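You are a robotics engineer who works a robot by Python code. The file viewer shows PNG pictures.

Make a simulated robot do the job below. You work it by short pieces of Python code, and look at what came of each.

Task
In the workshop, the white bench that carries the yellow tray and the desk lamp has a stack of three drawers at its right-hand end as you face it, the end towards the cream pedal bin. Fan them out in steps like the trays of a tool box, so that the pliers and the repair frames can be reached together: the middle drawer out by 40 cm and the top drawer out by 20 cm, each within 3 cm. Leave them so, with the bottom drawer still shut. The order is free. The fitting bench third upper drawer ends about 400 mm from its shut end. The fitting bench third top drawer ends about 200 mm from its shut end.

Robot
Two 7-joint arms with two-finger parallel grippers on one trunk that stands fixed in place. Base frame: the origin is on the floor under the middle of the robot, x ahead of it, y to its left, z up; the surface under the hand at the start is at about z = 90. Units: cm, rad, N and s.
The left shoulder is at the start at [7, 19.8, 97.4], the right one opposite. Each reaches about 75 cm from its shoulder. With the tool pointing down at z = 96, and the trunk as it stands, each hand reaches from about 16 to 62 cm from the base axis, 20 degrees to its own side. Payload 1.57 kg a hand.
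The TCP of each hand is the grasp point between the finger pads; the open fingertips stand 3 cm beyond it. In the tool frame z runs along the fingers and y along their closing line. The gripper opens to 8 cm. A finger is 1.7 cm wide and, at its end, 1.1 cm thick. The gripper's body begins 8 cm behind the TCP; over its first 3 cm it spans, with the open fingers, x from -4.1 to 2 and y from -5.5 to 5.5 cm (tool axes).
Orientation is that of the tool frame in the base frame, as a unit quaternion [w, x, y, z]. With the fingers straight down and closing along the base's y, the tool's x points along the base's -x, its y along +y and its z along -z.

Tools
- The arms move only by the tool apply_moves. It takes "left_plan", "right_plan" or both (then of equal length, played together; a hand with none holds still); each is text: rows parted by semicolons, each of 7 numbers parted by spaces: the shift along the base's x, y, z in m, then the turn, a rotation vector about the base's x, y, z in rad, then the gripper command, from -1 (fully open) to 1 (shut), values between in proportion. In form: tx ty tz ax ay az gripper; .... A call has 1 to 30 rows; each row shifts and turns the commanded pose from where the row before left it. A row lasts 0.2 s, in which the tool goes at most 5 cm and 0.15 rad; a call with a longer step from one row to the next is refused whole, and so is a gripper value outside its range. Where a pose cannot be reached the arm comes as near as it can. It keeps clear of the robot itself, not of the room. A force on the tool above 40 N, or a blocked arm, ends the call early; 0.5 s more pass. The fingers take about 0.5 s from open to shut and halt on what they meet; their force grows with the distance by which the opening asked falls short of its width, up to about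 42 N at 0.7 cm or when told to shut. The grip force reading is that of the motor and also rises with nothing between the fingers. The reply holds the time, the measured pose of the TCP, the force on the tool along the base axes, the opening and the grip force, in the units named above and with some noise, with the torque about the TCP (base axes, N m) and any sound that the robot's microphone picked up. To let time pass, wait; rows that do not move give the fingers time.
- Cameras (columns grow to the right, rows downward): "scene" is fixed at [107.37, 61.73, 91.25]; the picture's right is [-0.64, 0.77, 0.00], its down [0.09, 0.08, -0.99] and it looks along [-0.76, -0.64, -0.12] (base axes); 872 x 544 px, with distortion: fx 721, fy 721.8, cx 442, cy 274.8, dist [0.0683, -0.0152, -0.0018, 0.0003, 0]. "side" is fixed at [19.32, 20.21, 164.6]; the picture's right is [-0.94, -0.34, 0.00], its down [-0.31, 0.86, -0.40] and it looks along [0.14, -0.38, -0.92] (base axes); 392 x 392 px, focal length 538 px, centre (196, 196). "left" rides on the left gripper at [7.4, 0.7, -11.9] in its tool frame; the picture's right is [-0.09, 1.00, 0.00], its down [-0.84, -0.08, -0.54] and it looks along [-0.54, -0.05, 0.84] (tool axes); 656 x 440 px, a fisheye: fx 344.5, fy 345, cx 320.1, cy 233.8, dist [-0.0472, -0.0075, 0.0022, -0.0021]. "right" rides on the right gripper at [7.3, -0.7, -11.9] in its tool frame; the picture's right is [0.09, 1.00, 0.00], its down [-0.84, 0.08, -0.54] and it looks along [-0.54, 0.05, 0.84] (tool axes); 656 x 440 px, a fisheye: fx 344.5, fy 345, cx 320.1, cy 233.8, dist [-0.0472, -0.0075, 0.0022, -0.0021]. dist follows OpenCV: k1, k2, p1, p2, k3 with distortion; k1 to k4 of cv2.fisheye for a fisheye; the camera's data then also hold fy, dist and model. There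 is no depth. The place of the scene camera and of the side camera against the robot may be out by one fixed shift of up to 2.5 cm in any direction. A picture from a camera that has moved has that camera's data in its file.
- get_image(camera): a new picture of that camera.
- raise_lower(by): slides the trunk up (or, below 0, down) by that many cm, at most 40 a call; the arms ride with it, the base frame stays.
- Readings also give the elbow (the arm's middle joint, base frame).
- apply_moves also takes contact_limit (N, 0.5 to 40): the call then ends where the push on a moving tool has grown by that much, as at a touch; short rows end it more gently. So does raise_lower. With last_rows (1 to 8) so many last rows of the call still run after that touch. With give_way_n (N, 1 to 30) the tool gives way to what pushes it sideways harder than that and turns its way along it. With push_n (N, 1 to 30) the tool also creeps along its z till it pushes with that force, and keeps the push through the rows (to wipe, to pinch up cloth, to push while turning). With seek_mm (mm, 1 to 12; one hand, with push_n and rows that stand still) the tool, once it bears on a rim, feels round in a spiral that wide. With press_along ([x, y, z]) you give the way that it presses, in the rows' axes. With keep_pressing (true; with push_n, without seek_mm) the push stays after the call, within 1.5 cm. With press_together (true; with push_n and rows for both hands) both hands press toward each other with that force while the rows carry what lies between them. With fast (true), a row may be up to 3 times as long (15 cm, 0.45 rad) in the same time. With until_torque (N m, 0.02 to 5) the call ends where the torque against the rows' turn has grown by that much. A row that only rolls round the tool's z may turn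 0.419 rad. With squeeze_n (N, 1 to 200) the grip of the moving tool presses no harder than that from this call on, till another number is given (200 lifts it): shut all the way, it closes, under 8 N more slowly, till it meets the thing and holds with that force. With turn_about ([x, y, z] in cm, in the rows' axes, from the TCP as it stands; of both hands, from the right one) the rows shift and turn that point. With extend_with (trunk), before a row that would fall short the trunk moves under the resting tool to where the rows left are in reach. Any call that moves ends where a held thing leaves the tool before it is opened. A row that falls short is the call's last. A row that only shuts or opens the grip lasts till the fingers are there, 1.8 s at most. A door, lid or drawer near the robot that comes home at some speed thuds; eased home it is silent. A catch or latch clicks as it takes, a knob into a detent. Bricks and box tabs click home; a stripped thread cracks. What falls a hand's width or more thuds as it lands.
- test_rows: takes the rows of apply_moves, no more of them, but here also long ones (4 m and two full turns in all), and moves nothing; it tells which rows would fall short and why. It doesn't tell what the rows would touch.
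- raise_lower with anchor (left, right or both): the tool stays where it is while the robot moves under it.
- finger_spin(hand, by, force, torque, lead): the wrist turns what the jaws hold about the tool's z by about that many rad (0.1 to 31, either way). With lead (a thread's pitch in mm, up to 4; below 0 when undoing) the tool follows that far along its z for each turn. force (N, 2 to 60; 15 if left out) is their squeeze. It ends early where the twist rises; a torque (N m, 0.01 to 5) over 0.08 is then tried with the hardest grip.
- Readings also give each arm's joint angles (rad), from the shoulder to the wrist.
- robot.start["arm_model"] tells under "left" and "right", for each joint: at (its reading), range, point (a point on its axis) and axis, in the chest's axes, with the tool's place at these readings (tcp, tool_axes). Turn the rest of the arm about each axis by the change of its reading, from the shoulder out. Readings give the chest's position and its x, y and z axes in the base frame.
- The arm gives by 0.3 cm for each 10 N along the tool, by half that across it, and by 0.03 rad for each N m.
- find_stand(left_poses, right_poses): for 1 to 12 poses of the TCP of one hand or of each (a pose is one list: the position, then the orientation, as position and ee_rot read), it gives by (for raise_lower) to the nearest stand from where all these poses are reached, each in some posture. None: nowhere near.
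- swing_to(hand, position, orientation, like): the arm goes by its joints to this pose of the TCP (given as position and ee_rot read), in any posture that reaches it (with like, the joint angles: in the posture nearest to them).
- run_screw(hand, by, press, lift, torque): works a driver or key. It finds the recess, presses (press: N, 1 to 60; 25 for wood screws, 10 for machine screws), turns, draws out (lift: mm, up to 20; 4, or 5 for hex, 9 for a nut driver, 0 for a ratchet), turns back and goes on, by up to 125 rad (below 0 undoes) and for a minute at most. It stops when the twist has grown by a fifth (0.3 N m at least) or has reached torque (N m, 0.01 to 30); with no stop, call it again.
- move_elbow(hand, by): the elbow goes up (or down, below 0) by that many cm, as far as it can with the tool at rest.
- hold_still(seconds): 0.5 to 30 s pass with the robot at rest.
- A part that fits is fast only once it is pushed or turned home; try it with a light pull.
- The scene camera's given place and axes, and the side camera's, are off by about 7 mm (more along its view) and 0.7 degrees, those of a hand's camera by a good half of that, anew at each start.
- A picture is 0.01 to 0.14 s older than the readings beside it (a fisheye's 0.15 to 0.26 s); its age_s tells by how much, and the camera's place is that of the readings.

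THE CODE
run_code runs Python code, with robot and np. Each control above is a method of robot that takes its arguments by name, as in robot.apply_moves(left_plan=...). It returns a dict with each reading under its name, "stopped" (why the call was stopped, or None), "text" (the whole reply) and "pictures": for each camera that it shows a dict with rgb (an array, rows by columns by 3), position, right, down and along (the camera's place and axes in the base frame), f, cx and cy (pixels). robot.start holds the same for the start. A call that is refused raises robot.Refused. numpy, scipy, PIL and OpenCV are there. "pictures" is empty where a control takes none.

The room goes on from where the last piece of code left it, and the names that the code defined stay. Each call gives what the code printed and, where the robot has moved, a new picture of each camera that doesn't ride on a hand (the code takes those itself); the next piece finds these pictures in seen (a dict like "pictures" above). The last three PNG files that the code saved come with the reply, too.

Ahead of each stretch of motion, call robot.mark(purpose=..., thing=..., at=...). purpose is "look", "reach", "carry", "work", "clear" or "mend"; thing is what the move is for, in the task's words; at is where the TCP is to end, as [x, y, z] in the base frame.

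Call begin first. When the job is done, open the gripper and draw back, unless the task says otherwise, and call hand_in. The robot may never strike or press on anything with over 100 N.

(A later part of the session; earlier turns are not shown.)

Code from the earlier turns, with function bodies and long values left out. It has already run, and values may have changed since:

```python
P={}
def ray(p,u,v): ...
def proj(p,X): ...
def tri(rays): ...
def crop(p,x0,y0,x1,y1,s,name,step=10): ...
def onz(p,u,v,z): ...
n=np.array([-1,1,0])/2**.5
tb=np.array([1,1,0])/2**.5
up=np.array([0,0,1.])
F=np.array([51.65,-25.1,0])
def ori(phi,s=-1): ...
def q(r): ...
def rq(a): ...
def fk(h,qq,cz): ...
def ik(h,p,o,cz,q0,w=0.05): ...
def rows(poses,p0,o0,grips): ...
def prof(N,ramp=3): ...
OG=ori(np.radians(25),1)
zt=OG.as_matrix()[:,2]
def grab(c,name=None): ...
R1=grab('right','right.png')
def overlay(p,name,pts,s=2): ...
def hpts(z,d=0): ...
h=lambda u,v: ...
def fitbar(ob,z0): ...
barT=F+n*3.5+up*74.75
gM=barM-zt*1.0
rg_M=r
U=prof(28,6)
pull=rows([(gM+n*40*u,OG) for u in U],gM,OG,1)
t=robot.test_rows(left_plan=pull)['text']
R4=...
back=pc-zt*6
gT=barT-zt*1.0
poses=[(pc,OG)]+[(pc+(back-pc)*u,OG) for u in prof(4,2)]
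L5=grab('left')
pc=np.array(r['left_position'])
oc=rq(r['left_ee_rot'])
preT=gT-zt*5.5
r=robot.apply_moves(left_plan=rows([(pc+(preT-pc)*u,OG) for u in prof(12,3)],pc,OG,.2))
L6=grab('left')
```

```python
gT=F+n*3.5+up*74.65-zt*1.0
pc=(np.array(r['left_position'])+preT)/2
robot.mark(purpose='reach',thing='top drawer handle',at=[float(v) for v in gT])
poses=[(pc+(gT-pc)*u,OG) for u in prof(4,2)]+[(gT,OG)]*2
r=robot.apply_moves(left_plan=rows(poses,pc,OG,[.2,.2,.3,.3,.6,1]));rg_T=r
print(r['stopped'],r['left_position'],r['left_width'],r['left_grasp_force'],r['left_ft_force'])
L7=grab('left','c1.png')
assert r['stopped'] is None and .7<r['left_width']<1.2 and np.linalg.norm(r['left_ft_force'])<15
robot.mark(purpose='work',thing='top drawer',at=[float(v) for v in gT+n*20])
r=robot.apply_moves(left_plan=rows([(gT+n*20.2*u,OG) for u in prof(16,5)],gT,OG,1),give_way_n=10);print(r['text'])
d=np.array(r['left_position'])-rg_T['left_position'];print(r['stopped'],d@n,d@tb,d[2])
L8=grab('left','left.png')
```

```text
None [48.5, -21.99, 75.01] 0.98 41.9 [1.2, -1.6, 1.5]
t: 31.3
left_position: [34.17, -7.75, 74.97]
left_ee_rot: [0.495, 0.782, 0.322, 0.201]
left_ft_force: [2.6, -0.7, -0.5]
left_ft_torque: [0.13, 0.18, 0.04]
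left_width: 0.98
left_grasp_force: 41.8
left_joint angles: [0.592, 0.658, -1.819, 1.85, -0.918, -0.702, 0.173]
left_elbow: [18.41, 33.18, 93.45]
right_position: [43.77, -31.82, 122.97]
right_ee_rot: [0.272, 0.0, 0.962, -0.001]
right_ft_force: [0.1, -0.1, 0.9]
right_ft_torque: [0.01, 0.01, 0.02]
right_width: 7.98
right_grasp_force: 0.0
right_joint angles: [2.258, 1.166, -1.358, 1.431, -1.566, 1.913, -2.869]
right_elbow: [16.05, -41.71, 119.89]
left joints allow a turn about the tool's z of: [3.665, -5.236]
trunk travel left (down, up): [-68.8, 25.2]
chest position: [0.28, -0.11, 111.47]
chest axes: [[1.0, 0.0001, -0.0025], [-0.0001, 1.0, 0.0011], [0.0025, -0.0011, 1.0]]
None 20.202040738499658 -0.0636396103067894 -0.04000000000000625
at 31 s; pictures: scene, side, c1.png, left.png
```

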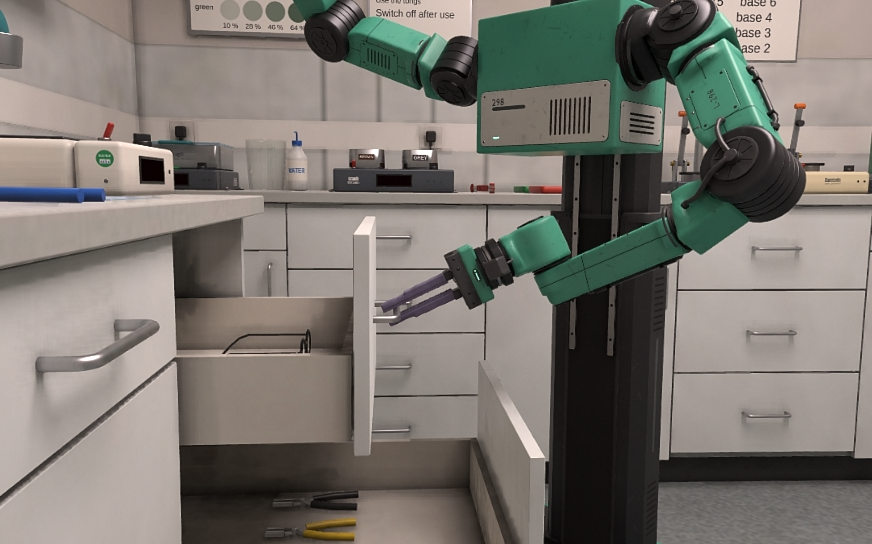

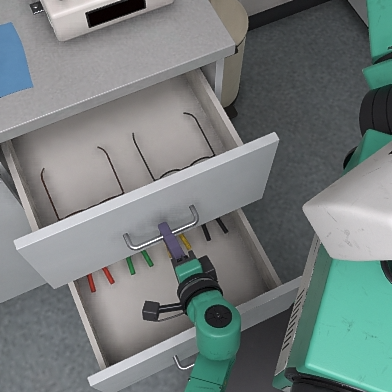

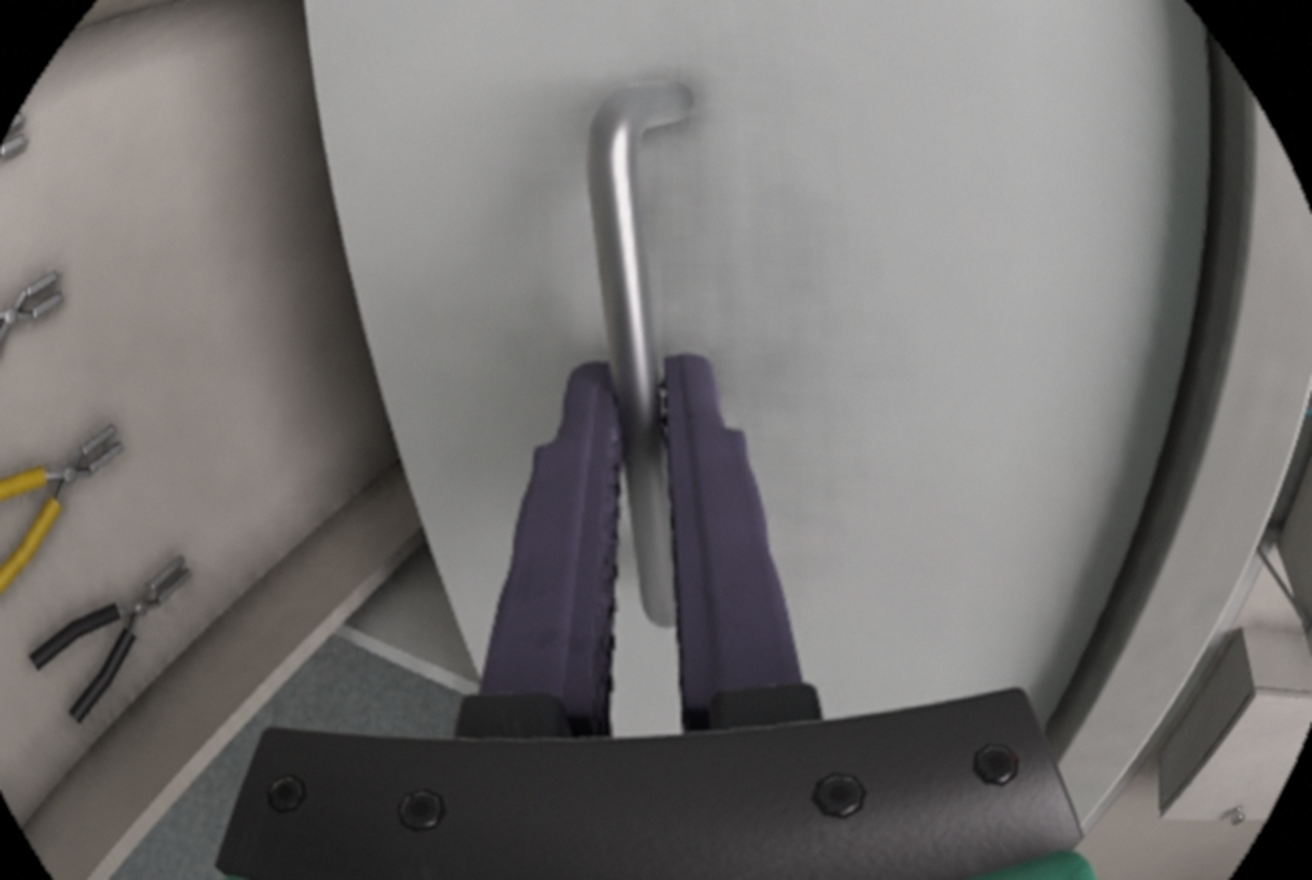

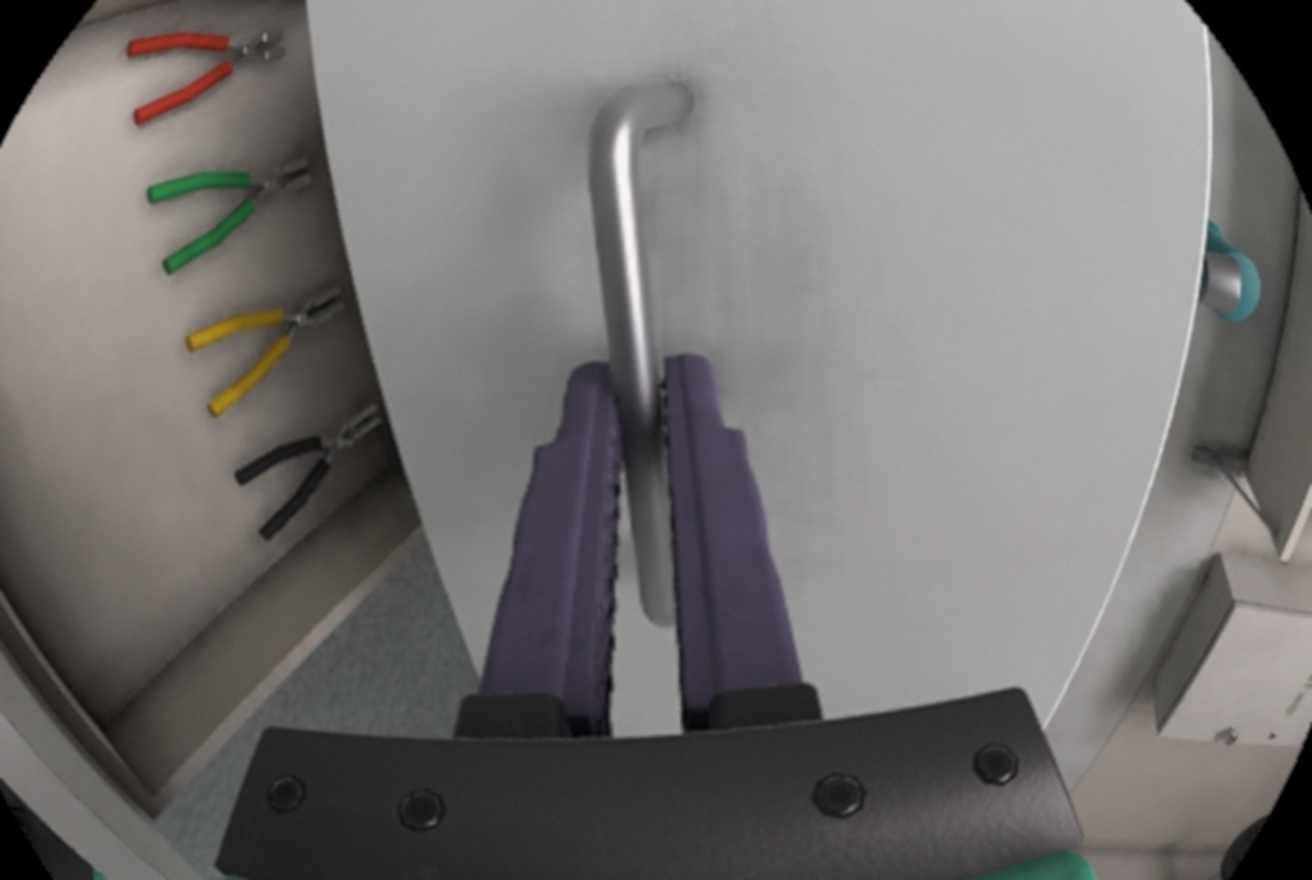

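```python
pc=np.array(r['left_position']);end=pc+n*15+up*4.5
poses=[(pc,OG)]+[(pc+(end-pc)*u,OG) for u in prof(8,3)]
pl=rows(poses,pc,OG,[.1,.1,.1,0,-.4,-.8,-1,-1,-1])
t=robot.test_rows(left_plan=pl)['text'];print(t);assert 'every row' in t
robot.mark(purpose='clear',thing='top drawer handle',at=[float(v) for v in end])
r=robot.apply_moves(left_plan=pl);print(r['text'])
L9=grab('left');overlay(L9,'left.png',hpts(74.65,20.3))
S9=grab('side');overlay(S9,'side.png',hpts(74.65,20.3)+hpts(49.6,39.75),3)
overlay(P['side'],'c1.png',hpts(74.65,.1)+hpts(49.6,.1),3)
```

```text
every row is in reach
t: 33.8
left_position: [23.45, 2.97, 79.55]
left_ee_rot: [0.496, 0.781, 0.32, 0.205]
left_ft_force: [-0.1, 0.3, 0.4]
left_ft_torque: [-0.02, 0.0, -0.01]
left_width: 7.97
left_grasp_force: 0.1
left_joint angles: [0.442, 1.213, -1.934, 2.265, -1.386, -0.747, 0.349]
left_elbow: [11.06, 42.35, 100.97]
right_position: [43.73, -31.72, 123.02]
right_ee_rot: [0.273, 0.001, 0.962, -0.001]
right_ft_force: [0.0, -0.3, 0.3]
right_ft_torque: [-0.01, -0.01, -0.01]
right_width: 7.98
right_grasp_force: 0.0
right_joint angles: [2.257, 1.164, -1.358, 1.429, -1.567, 1.911, -2.871]
right_elbow: [16.16, -41.64, 119.86]
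left joints allow a turn about the tool's z of: [3.316, -2.618]
trunk travel left (down, up): [-68.8, 25.2]
chest position: [0.21, -0.06, 111.42]
chest axes: [[1.0, 0.0, -0.0013], [0.0, 1.0, 0.0004], [0.0013, -0.0004, 1.0]]
at 34 s; pictures: scene, side, left.png, side.png, c1.png
```

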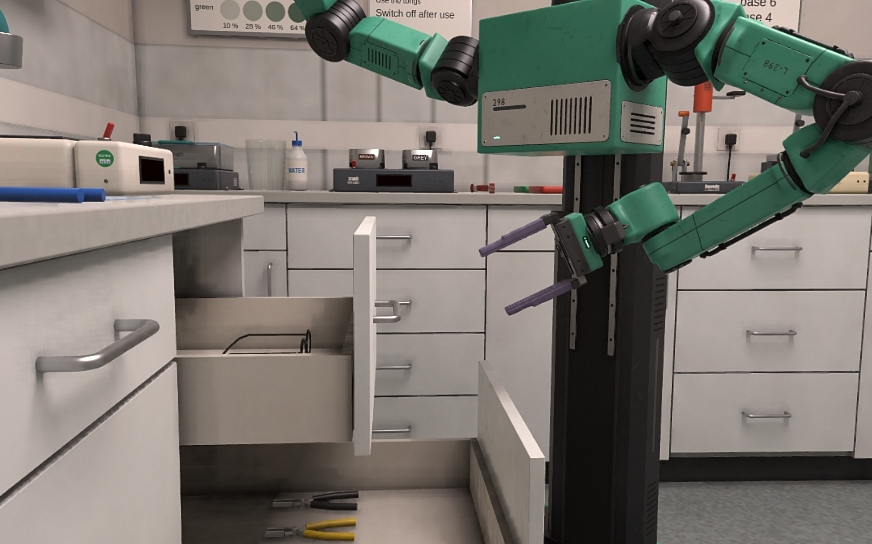

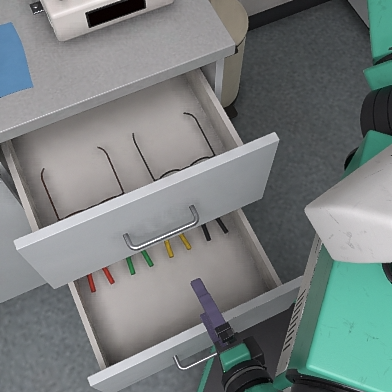

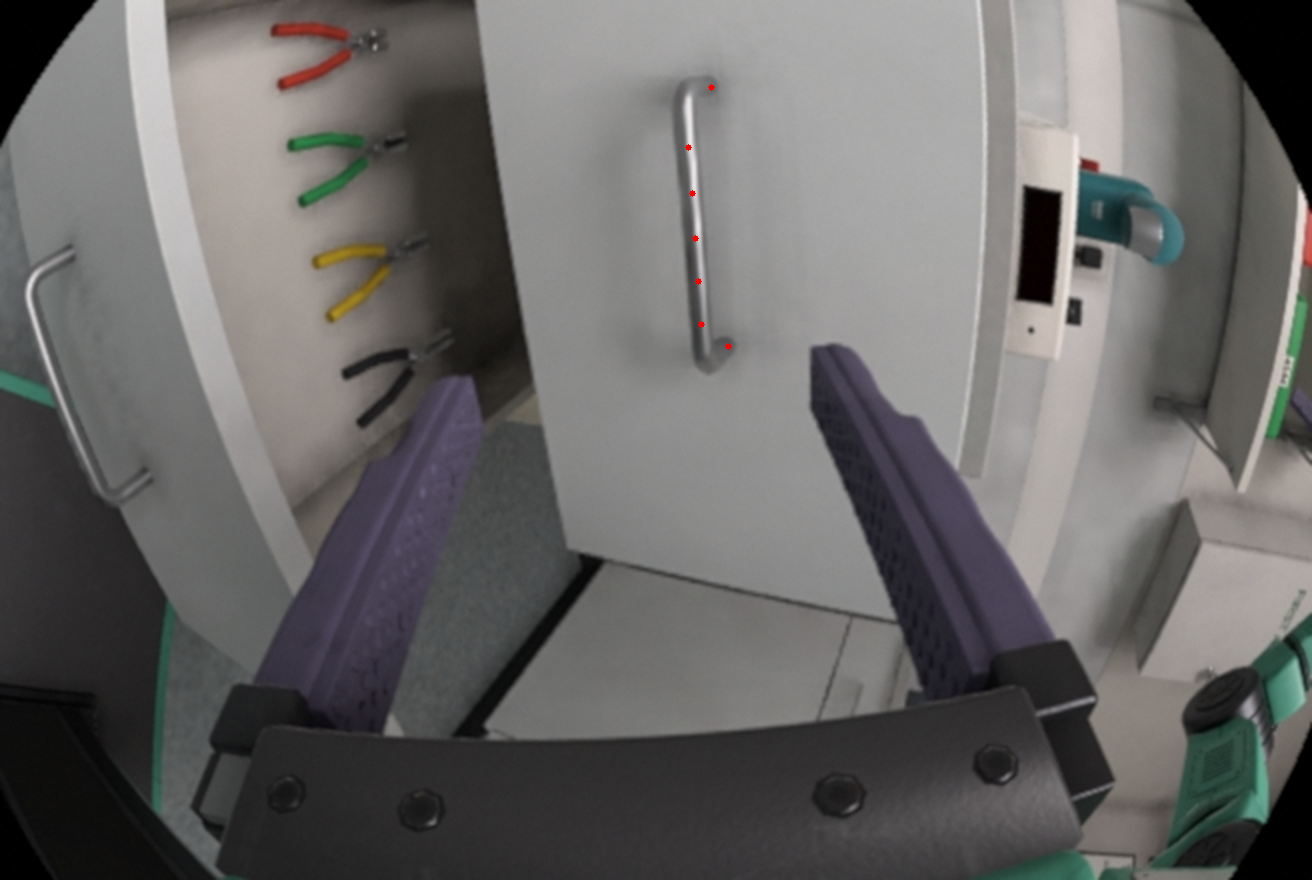

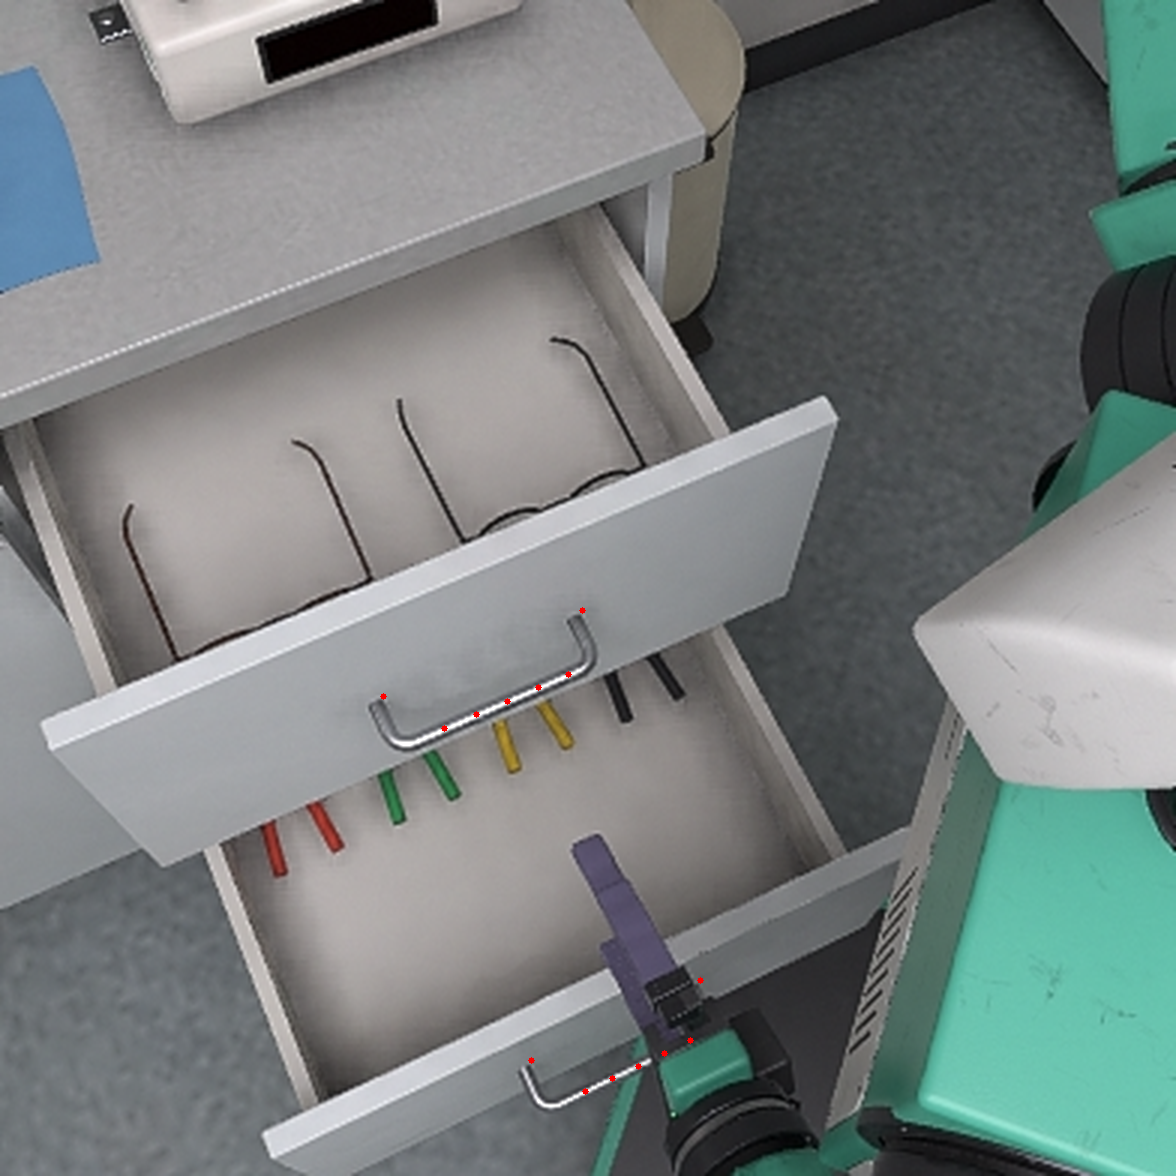

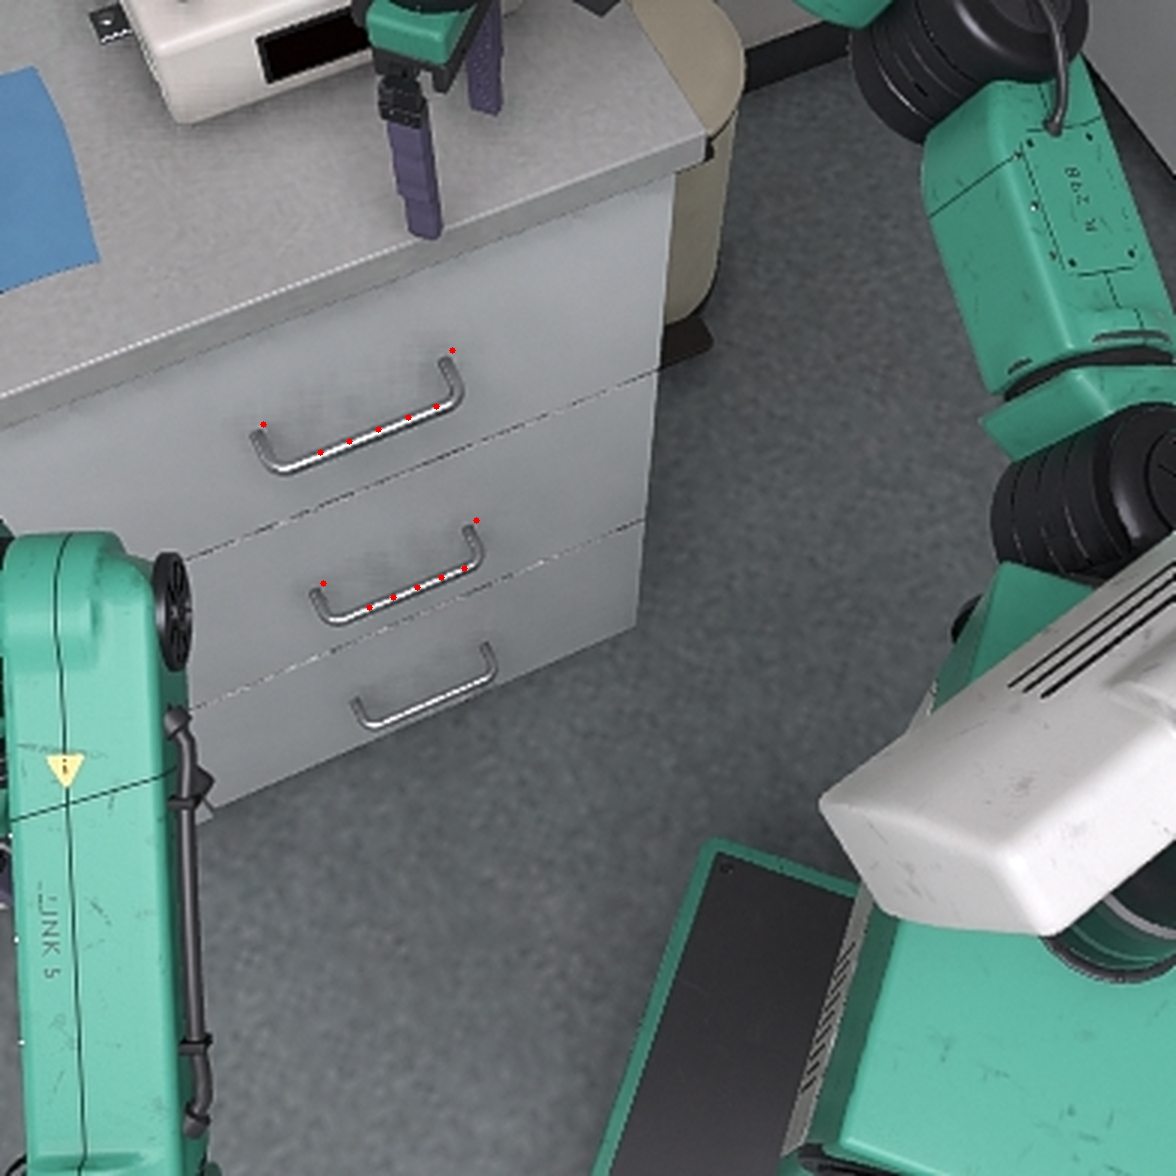

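Request:
hand_in()

```text
Handed in.
```

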